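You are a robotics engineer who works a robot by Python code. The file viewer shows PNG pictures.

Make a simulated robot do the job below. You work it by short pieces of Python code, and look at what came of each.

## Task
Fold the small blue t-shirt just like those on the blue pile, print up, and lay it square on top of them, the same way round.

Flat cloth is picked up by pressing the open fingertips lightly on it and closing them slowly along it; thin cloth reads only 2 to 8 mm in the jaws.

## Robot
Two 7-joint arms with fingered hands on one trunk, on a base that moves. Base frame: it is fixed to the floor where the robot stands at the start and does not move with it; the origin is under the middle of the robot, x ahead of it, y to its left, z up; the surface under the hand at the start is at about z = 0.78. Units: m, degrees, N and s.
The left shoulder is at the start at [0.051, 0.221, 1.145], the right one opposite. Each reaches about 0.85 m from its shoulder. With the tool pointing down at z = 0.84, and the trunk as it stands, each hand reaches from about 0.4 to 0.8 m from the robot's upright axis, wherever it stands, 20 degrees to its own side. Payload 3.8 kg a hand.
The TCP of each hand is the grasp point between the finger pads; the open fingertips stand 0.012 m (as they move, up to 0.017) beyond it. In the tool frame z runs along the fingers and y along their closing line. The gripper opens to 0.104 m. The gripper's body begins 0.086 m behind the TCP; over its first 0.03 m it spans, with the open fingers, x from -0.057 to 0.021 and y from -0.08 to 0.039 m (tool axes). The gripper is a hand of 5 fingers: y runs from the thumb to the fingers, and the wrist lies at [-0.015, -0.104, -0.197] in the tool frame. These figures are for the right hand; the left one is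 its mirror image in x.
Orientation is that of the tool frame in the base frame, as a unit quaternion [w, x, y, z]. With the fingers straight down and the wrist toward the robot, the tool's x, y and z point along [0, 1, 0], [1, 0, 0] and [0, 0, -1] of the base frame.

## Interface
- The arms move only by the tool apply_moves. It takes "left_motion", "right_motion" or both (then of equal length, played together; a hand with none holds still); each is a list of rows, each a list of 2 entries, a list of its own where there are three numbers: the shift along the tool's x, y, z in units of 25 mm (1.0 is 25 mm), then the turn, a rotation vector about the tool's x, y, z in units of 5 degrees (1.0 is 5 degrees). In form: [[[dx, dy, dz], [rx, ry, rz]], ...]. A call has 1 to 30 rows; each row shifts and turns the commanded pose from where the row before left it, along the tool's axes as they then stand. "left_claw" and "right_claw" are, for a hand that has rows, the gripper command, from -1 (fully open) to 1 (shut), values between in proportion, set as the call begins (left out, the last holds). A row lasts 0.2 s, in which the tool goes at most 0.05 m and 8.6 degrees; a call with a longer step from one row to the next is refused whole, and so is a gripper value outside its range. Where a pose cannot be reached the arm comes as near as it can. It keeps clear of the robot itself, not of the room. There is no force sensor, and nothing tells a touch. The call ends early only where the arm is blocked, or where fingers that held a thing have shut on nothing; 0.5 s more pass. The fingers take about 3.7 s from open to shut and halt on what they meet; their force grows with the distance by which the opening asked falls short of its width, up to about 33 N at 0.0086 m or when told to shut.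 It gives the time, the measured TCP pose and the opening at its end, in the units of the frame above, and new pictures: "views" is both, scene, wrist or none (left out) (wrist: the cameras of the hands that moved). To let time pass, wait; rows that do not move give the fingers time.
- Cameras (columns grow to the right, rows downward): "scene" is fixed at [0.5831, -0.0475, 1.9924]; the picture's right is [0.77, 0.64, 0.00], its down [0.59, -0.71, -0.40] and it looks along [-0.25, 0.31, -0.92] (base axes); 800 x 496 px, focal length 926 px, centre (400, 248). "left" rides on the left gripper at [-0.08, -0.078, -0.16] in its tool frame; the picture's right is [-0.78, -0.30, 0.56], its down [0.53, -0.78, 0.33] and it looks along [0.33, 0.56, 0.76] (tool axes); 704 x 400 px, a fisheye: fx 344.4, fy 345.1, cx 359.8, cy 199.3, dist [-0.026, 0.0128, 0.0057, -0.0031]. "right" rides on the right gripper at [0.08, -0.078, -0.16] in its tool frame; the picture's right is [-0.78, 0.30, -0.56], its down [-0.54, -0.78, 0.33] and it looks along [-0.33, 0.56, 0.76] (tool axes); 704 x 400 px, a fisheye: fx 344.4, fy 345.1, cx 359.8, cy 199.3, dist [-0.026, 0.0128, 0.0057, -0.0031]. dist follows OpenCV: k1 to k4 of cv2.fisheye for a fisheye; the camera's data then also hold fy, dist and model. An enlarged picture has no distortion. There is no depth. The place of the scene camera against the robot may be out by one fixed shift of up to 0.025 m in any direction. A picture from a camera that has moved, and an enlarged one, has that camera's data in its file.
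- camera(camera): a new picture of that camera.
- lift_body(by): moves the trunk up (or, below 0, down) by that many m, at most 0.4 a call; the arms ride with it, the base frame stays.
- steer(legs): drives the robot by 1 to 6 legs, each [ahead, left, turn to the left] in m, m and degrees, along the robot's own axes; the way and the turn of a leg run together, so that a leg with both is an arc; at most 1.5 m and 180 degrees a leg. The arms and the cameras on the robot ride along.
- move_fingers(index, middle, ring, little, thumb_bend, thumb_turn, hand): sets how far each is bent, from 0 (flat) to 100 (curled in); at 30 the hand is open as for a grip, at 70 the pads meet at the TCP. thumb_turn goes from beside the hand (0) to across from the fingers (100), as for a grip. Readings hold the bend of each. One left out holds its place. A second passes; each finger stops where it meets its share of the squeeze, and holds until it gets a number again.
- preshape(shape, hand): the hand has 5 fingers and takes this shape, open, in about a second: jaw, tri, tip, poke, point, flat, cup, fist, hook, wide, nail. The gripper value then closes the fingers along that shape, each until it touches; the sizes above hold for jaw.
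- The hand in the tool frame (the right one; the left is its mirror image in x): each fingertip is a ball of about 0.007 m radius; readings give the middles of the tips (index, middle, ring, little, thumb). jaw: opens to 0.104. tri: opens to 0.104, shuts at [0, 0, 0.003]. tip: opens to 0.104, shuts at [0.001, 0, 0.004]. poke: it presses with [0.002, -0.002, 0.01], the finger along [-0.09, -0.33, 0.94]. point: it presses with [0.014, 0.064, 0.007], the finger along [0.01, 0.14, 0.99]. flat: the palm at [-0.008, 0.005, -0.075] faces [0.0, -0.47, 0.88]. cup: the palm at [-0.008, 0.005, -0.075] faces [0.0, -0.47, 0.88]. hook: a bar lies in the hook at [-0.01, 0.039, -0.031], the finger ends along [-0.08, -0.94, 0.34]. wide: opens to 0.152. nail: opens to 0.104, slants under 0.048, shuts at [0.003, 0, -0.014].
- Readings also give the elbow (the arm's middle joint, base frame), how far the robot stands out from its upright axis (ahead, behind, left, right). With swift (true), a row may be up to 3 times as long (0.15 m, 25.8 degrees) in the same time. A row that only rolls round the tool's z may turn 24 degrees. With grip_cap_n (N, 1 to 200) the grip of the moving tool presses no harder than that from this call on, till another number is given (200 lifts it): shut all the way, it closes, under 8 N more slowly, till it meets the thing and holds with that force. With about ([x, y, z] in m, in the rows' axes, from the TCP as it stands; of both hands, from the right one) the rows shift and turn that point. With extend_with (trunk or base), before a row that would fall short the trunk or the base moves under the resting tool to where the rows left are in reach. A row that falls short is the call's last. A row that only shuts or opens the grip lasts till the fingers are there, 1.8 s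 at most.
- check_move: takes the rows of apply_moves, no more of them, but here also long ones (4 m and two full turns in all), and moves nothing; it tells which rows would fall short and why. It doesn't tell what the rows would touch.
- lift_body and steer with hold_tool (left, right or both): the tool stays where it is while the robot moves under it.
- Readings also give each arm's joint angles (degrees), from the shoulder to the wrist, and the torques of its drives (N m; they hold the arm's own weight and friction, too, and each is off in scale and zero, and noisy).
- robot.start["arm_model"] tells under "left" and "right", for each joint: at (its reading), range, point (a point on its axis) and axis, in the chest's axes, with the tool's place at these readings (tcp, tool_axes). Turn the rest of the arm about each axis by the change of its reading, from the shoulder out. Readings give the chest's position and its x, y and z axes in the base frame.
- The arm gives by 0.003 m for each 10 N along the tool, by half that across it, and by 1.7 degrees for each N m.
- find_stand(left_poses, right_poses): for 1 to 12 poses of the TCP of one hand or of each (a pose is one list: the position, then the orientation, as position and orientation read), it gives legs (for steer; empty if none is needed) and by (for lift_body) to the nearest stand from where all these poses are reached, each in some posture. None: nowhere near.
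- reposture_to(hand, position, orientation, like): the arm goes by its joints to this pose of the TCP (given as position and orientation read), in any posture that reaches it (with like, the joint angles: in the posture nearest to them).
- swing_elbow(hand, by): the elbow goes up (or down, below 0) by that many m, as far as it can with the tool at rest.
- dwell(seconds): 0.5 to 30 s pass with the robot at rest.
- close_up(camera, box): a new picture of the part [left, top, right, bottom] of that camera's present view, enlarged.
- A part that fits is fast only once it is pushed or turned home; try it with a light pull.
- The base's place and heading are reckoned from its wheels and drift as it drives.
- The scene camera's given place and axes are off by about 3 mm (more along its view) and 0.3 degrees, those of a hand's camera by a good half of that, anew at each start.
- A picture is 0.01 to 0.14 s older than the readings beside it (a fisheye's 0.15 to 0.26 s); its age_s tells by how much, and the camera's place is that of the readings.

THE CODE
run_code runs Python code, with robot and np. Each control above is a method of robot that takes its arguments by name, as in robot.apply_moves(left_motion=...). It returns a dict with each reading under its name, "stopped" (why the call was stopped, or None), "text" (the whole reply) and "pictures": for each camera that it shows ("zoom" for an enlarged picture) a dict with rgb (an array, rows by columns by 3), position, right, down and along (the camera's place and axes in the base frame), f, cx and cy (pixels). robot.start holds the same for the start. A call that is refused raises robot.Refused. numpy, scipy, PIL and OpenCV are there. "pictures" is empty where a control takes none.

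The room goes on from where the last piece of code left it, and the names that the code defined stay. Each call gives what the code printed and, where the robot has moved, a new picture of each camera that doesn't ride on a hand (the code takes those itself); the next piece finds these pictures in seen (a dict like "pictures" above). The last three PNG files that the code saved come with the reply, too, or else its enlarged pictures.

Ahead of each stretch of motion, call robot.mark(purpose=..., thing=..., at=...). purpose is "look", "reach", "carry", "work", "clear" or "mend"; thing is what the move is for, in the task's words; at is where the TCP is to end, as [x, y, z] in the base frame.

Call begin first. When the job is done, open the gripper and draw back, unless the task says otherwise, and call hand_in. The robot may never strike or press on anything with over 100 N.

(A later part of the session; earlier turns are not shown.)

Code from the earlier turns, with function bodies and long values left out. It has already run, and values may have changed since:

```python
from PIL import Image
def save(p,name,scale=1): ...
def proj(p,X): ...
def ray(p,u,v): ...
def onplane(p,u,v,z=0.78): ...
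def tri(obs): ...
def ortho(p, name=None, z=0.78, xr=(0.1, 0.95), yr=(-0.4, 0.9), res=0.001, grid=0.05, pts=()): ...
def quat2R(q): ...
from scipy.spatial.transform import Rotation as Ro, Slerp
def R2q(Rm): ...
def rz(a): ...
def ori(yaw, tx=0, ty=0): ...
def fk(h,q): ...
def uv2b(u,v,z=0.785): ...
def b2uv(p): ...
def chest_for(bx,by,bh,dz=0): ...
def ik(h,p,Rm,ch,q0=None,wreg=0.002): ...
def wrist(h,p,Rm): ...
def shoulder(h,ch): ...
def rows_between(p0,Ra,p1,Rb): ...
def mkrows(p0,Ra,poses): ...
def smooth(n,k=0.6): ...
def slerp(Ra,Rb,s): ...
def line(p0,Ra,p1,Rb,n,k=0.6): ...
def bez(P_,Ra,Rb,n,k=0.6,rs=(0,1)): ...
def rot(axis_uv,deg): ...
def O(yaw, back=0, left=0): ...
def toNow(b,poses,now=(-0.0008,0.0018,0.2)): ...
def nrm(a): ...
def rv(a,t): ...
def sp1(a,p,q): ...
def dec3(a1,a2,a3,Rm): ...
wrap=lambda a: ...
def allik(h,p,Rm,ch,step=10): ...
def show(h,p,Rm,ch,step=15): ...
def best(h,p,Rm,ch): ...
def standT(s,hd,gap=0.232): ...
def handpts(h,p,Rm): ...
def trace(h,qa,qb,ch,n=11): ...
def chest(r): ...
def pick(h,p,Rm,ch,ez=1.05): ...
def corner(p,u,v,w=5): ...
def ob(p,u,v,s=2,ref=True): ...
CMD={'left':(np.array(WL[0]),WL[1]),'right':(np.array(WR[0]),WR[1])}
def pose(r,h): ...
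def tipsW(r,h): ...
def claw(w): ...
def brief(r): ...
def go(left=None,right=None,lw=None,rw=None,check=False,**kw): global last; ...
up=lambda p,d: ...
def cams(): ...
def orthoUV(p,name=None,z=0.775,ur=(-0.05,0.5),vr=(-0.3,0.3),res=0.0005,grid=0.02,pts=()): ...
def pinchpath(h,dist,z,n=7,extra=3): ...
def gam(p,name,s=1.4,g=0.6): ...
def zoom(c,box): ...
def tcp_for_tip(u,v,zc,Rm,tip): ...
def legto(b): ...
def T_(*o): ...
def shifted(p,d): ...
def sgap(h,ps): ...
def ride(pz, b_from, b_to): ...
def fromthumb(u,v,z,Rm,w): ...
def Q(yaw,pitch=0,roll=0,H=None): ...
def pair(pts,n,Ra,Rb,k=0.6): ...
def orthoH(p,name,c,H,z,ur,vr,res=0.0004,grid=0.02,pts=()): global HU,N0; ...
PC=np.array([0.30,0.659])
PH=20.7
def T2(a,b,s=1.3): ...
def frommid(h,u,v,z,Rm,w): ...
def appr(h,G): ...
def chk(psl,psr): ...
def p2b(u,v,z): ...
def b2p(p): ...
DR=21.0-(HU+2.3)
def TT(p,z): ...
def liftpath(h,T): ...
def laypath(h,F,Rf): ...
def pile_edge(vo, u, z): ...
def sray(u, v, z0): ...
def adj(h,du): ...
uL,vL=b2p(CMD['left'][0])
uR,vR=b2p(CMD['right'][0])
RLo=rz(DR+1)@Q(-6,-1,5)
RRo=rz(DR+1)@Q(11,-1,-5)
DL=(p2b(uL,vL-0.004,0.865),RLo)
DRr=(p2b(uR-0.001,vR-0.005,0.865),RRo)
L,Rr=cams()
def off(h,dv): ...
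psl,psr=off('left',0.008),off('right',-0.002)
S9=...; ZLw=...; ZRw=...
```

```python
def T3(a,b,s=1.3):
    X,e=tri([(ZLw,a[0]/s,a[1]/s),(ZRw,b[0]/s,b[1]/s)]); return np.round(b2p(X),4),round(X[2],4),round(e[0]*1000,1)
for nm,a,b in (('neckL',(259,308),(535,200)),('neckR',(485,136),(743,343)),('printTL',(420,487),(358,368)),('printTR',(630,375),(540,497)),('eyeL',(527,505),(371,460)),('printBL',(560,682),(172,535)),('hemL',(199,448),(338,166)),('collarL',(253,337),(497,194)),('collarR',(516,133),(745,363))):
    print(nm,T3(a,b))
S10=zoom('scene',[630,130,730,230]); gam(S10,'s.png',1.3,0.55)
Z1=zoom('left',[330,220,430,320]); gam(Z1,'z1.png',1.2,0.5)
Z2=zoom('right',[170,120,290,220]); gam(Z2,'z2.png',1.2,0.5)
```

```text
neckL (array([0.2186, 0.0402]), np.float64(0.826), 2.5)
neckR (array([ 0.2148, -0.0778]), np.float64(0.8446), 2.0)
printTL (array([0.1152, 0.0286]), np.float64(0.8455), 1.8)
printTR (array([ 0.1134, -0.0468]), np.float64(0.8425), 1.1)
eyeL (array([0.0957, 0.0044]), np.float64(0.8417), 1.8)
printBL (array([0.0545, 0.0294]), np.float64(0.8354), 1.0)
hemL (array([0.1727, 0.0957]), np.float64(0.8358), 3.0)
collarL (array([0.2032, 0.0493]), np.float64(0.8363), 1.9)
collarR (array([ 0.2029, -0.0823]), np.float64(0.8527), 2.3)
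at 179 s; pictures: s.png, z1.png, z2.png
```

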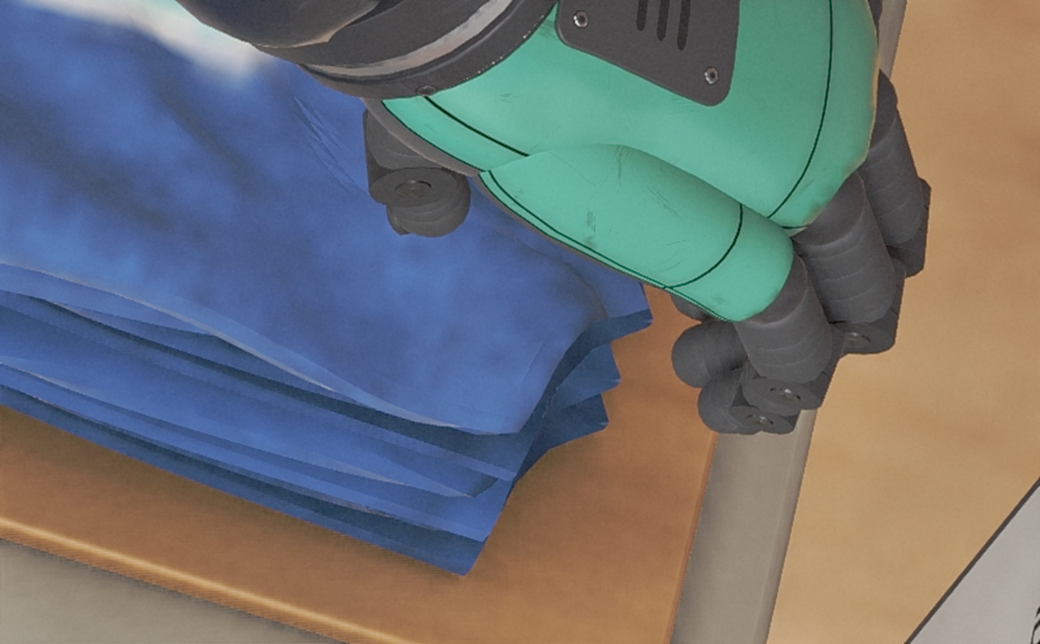

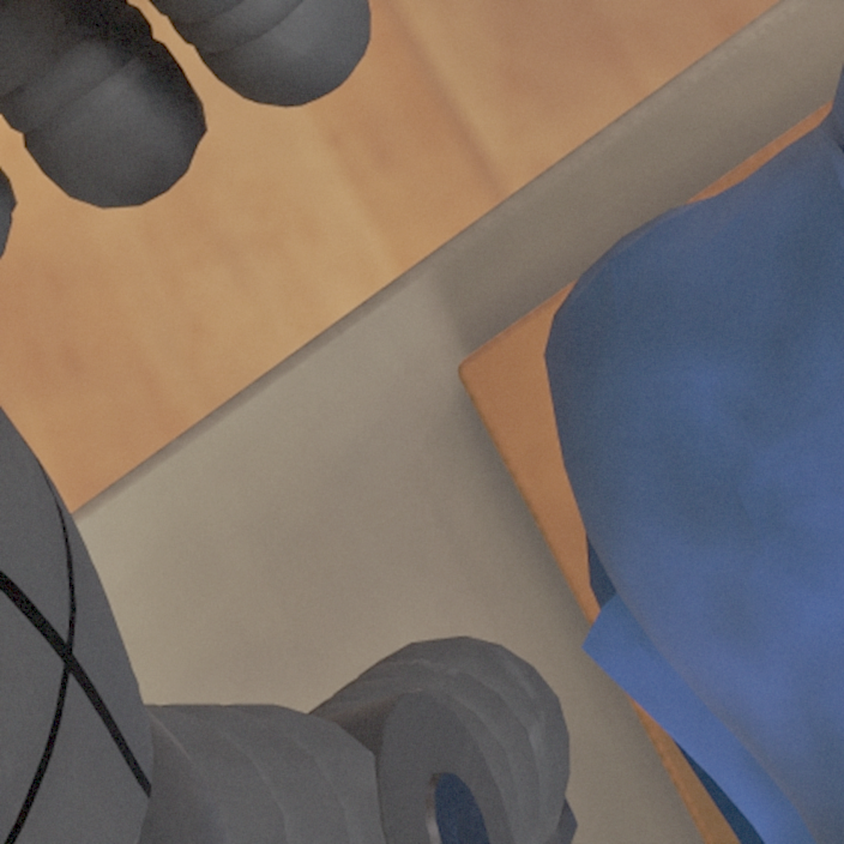

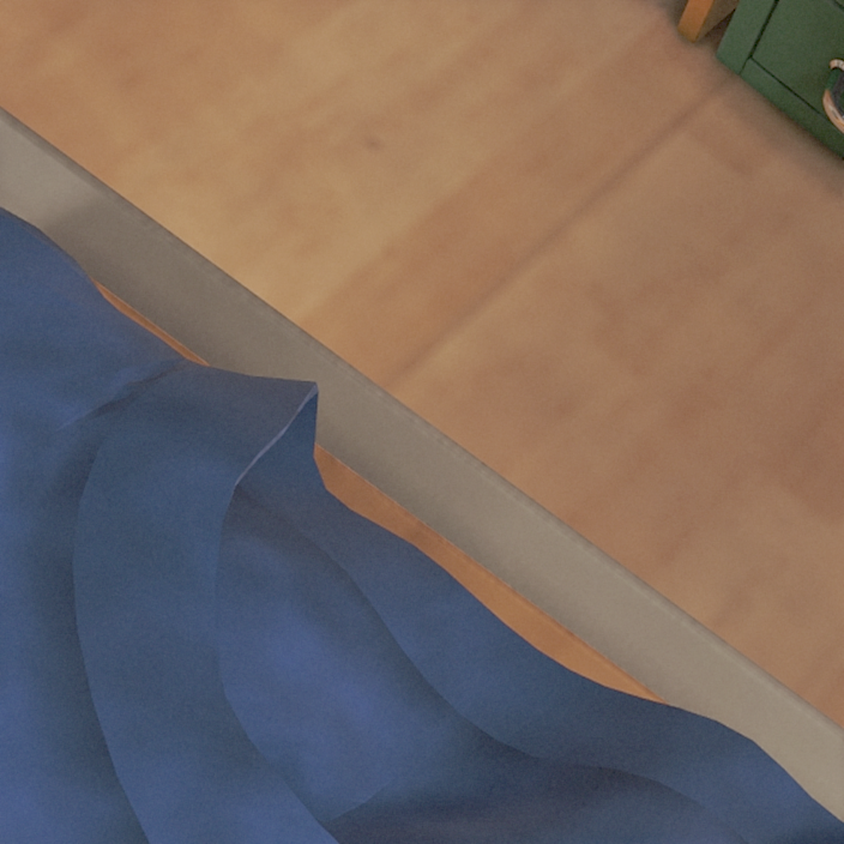

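```python
EL=(p2b(-0.05,0.185,0.915),Q(-12,12,4,PH)); ER=(p2b(-0.065,-0.20,0.915),Q(14,12,-4,PH))
psl=bez([CMD['left'][0],p2b(0.12,0.13,0.955),p2b(0.02,0.175,0.935),EL[0]],CMD['left'][1],EL[1],12)
psr=bez([CMD['right'][0],p2b(0.11,-0.11,0.955),p2b(0.0,-0.18,0.935),ER[0]],CMD['right'][1],ER[1],12)
print(sgap('right',psr))
if chk(psl,psr):
    robot.mark(purpose='clear',thing='blue pile',at=list(map(float,EL[0])))
    go(left=psl,right=psr,lw=0.104,rw=0.104)
    S9=zoom('scene',[500,20,750,260]); orthoH(S9,'p.png',PC,PH,0.866,(-0.04,0.26),(-0.15,0.13),0.0003)
    L,Rr=cams()
    def boxaround(pic,c,r):
        u,v=proj(pic,c); return [int(max(0,u-r)),int(max(0,v-r)),int(min(704,u+r)),int(min(400,v+r))]
    c=p2b(0.10,-0.01,0.84)
    ZLw=zoom('left',boxaround(L,c,115)); ZRw=zoom('right',boxaround(Rr,c,115)); gam(ZLw,'zl.png',1.4,0.55); gam(ZRw,'zr.png',1.4,0.55)
```

```text
0.0339
every row is in reach
t 182.4 stopped None
left [0.1873 0.8137 0.9155] uv [0.0865 0.5622] dev mm [-0.5 -0.7  0.5] deg [-0.1  0.2  0.1] w 0.0983 bend [33.0, 30.0, 30.0, 31.0, 33.0, 97.0]
    q [63.6, 85.6, -65.2, 123.8, 61.0, -37.7, 34.3] tq [6.46, 4.39, 8.17, -0.11, -0.34, 0.75, -0.16]
    tips z [0.9229 0.9238 0.9259 0.9425 0.901 ] tips tool [-0.0058, 0.0544, 0.0042] [0.0106, 0.0588, 0.0031] [-0.0015, -0.0598, 0.0024]
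right [0.3087 0.4493 0.9158] uv [0.1235 0.1799] dev mm [-1.2  0.4  0.8] deg [0.1 0.  0.1] w 0.0998 bend [30.0, 30.0, 30.0, 32.0, 11.0, 97.0]
    q [68.0, 63.8, -72.2, 138.6, 30.2, -69.6, 71.8] tq [10.5, 1.31, 7.13, 1.77, -0.86, 0.14, 0.0]
    tips z [0.9248 0.9242 0.9248 0.9418 0.9023] tips tool [0.0061, 0.058, 0.0036] [-0.0102, 0.0594, 0.0033] [-0.0004, -0.0595, 0.0012]
["left joints allow a turn about the tool's z of: [190.0, -140.0]", "right joints allow a turn about the tool's z of: [100.0, -240.0]"]
at 182 s; pictures: scene, p.png, zl.png, zr.png
```

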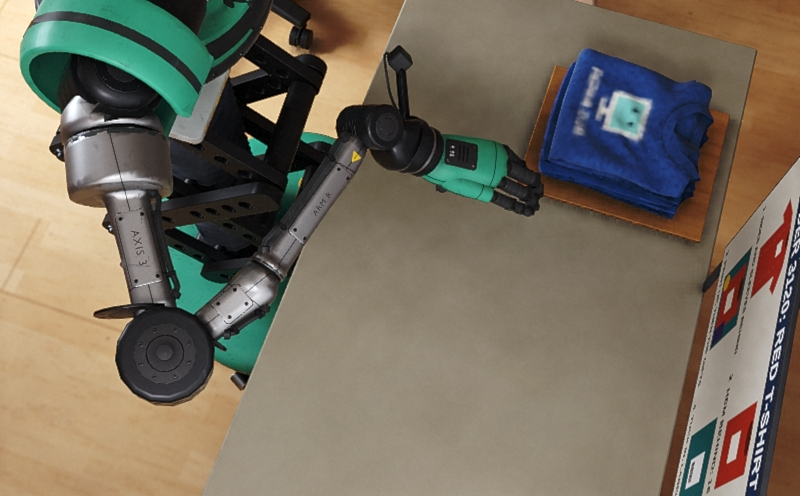

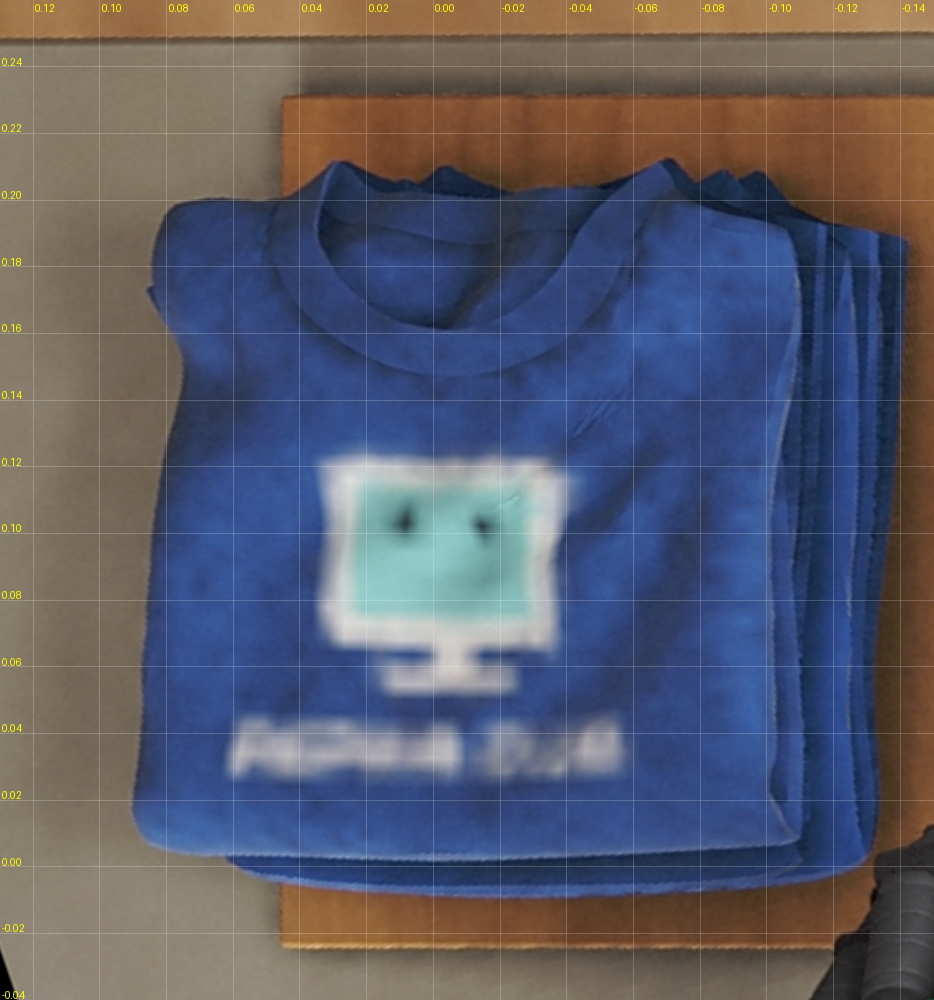

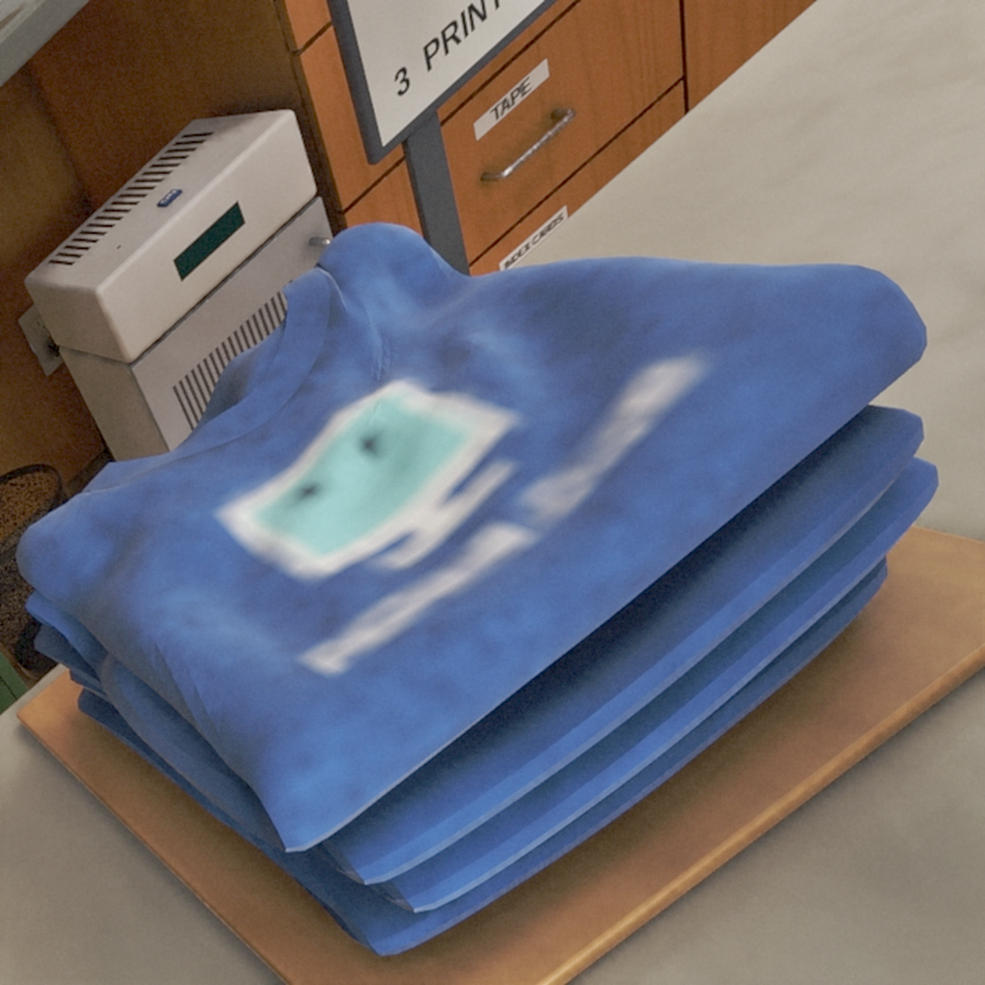

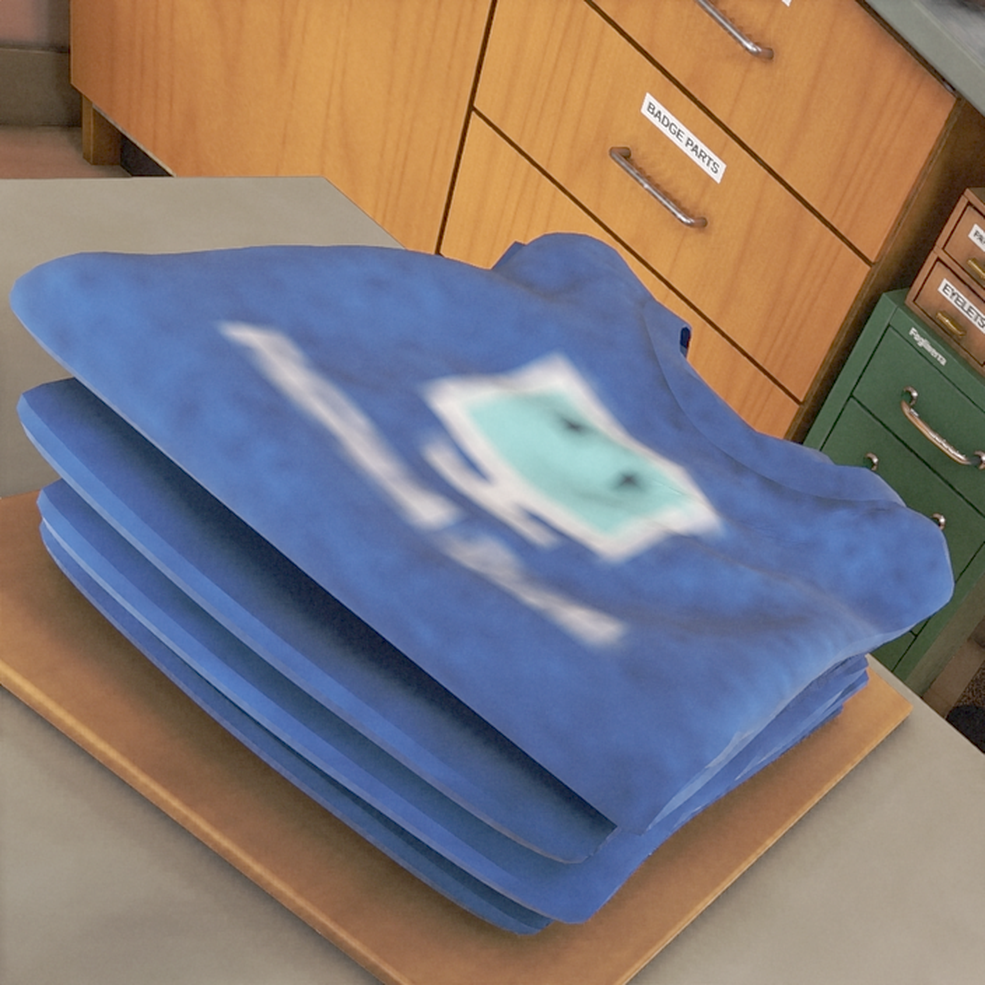

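```python
def rayz(pic,u,v,vv):
    o=np.array(pic['position']); D=ray(pic,u/1.4,v/1.4); ov=b2p(o); Dv=rz(-PH)[:2,:2]@D[:2]
    t=(vv-ov[1])/Dv[1]; return np.round([ov[0]+t*Dv[0],vv,o[2]+t*D[2]],4)
print('right hump',rayz(ZLw,385,224,-0.095),'right waist',rayz(ZLw,470,276,-0.095),'right mid',rayz(ZLw,640,258,-0.095),'right near',rayz(ZLw,860,266,-0.1))
print('left hump',rayz(ZRw,570,234,0.068),'left waist',rayz(ZRw,490,268,0.068),'left mid',rayz(ZRw,350,246,0.075),'left near',rayz(ZRw,80,254,0.08))
def sub(pic,cam,pt,r):
    X=onplane(pic,pt[0]/1.4,pt[1]/1.4,0.85); full=L if cam=='left' else Rr
    return zoom(cam,boxaround(full,X,r))
Za=sub(ZLw,'left',(110,660),45); Zb=sub(ZRw,'right',(840,660),45); gam(Za,'za.png',1.2,0.5); gam(Zb,'zb.png',1.2,0.5)
S10=zoom('scene',[600,120,730,240]); gam(S10,'s.png',1.3,0.5)
```

```text
right hump [ 0.1828 -0.095   0.8759] right waist [ 0.1461 -0.095   0.8592] right mid [ 0.078  -0.095   0.8701] right near [ 0.0219 -0.1     0.868 ]
left hump [0.1617 0.068  0.8749] left waist [0.1271 0.068  0.8648] left mid [0.0779 0.075  0.8695] left near [0.006  0.08   0.8673]
at 182 s; pictures: za.png, zb.png, s.png
```

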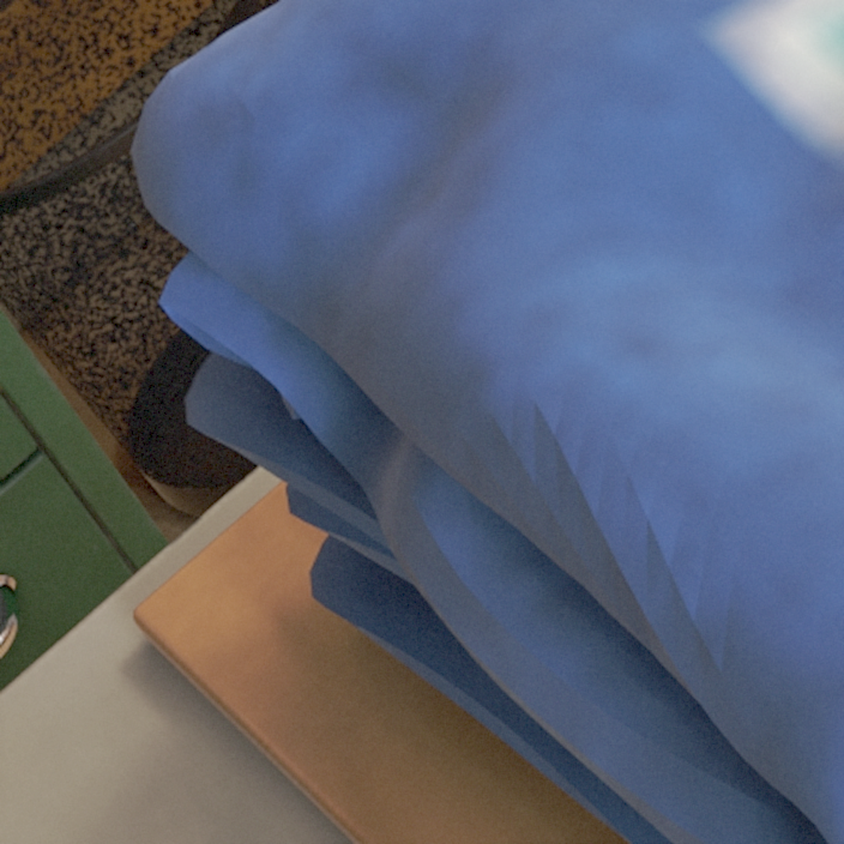

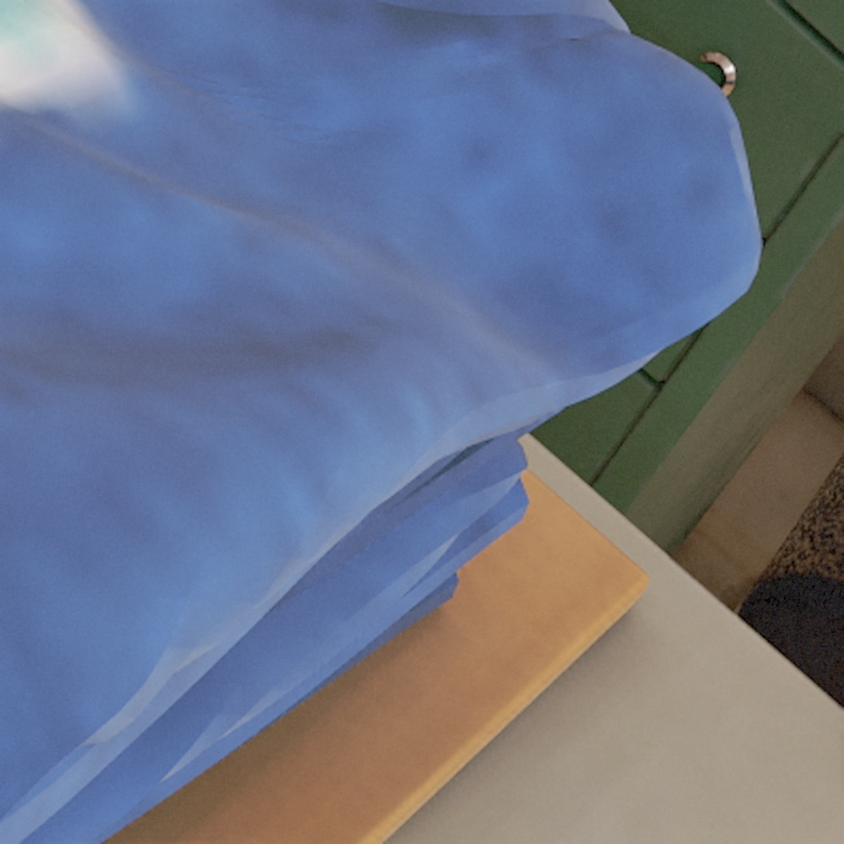

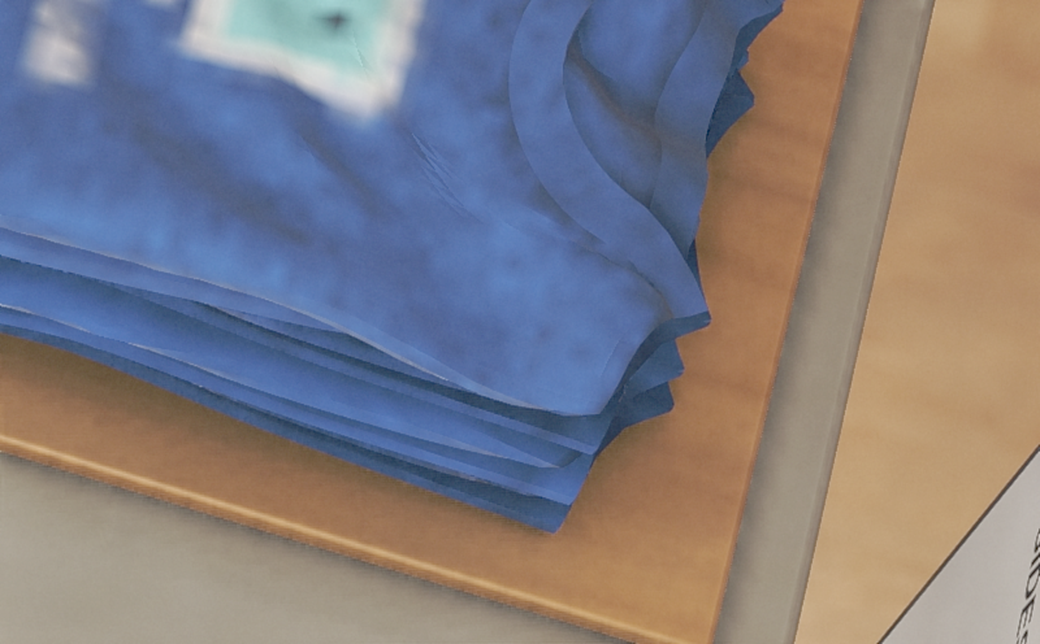

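Request:
hand_in()

```text
Handed in.
```

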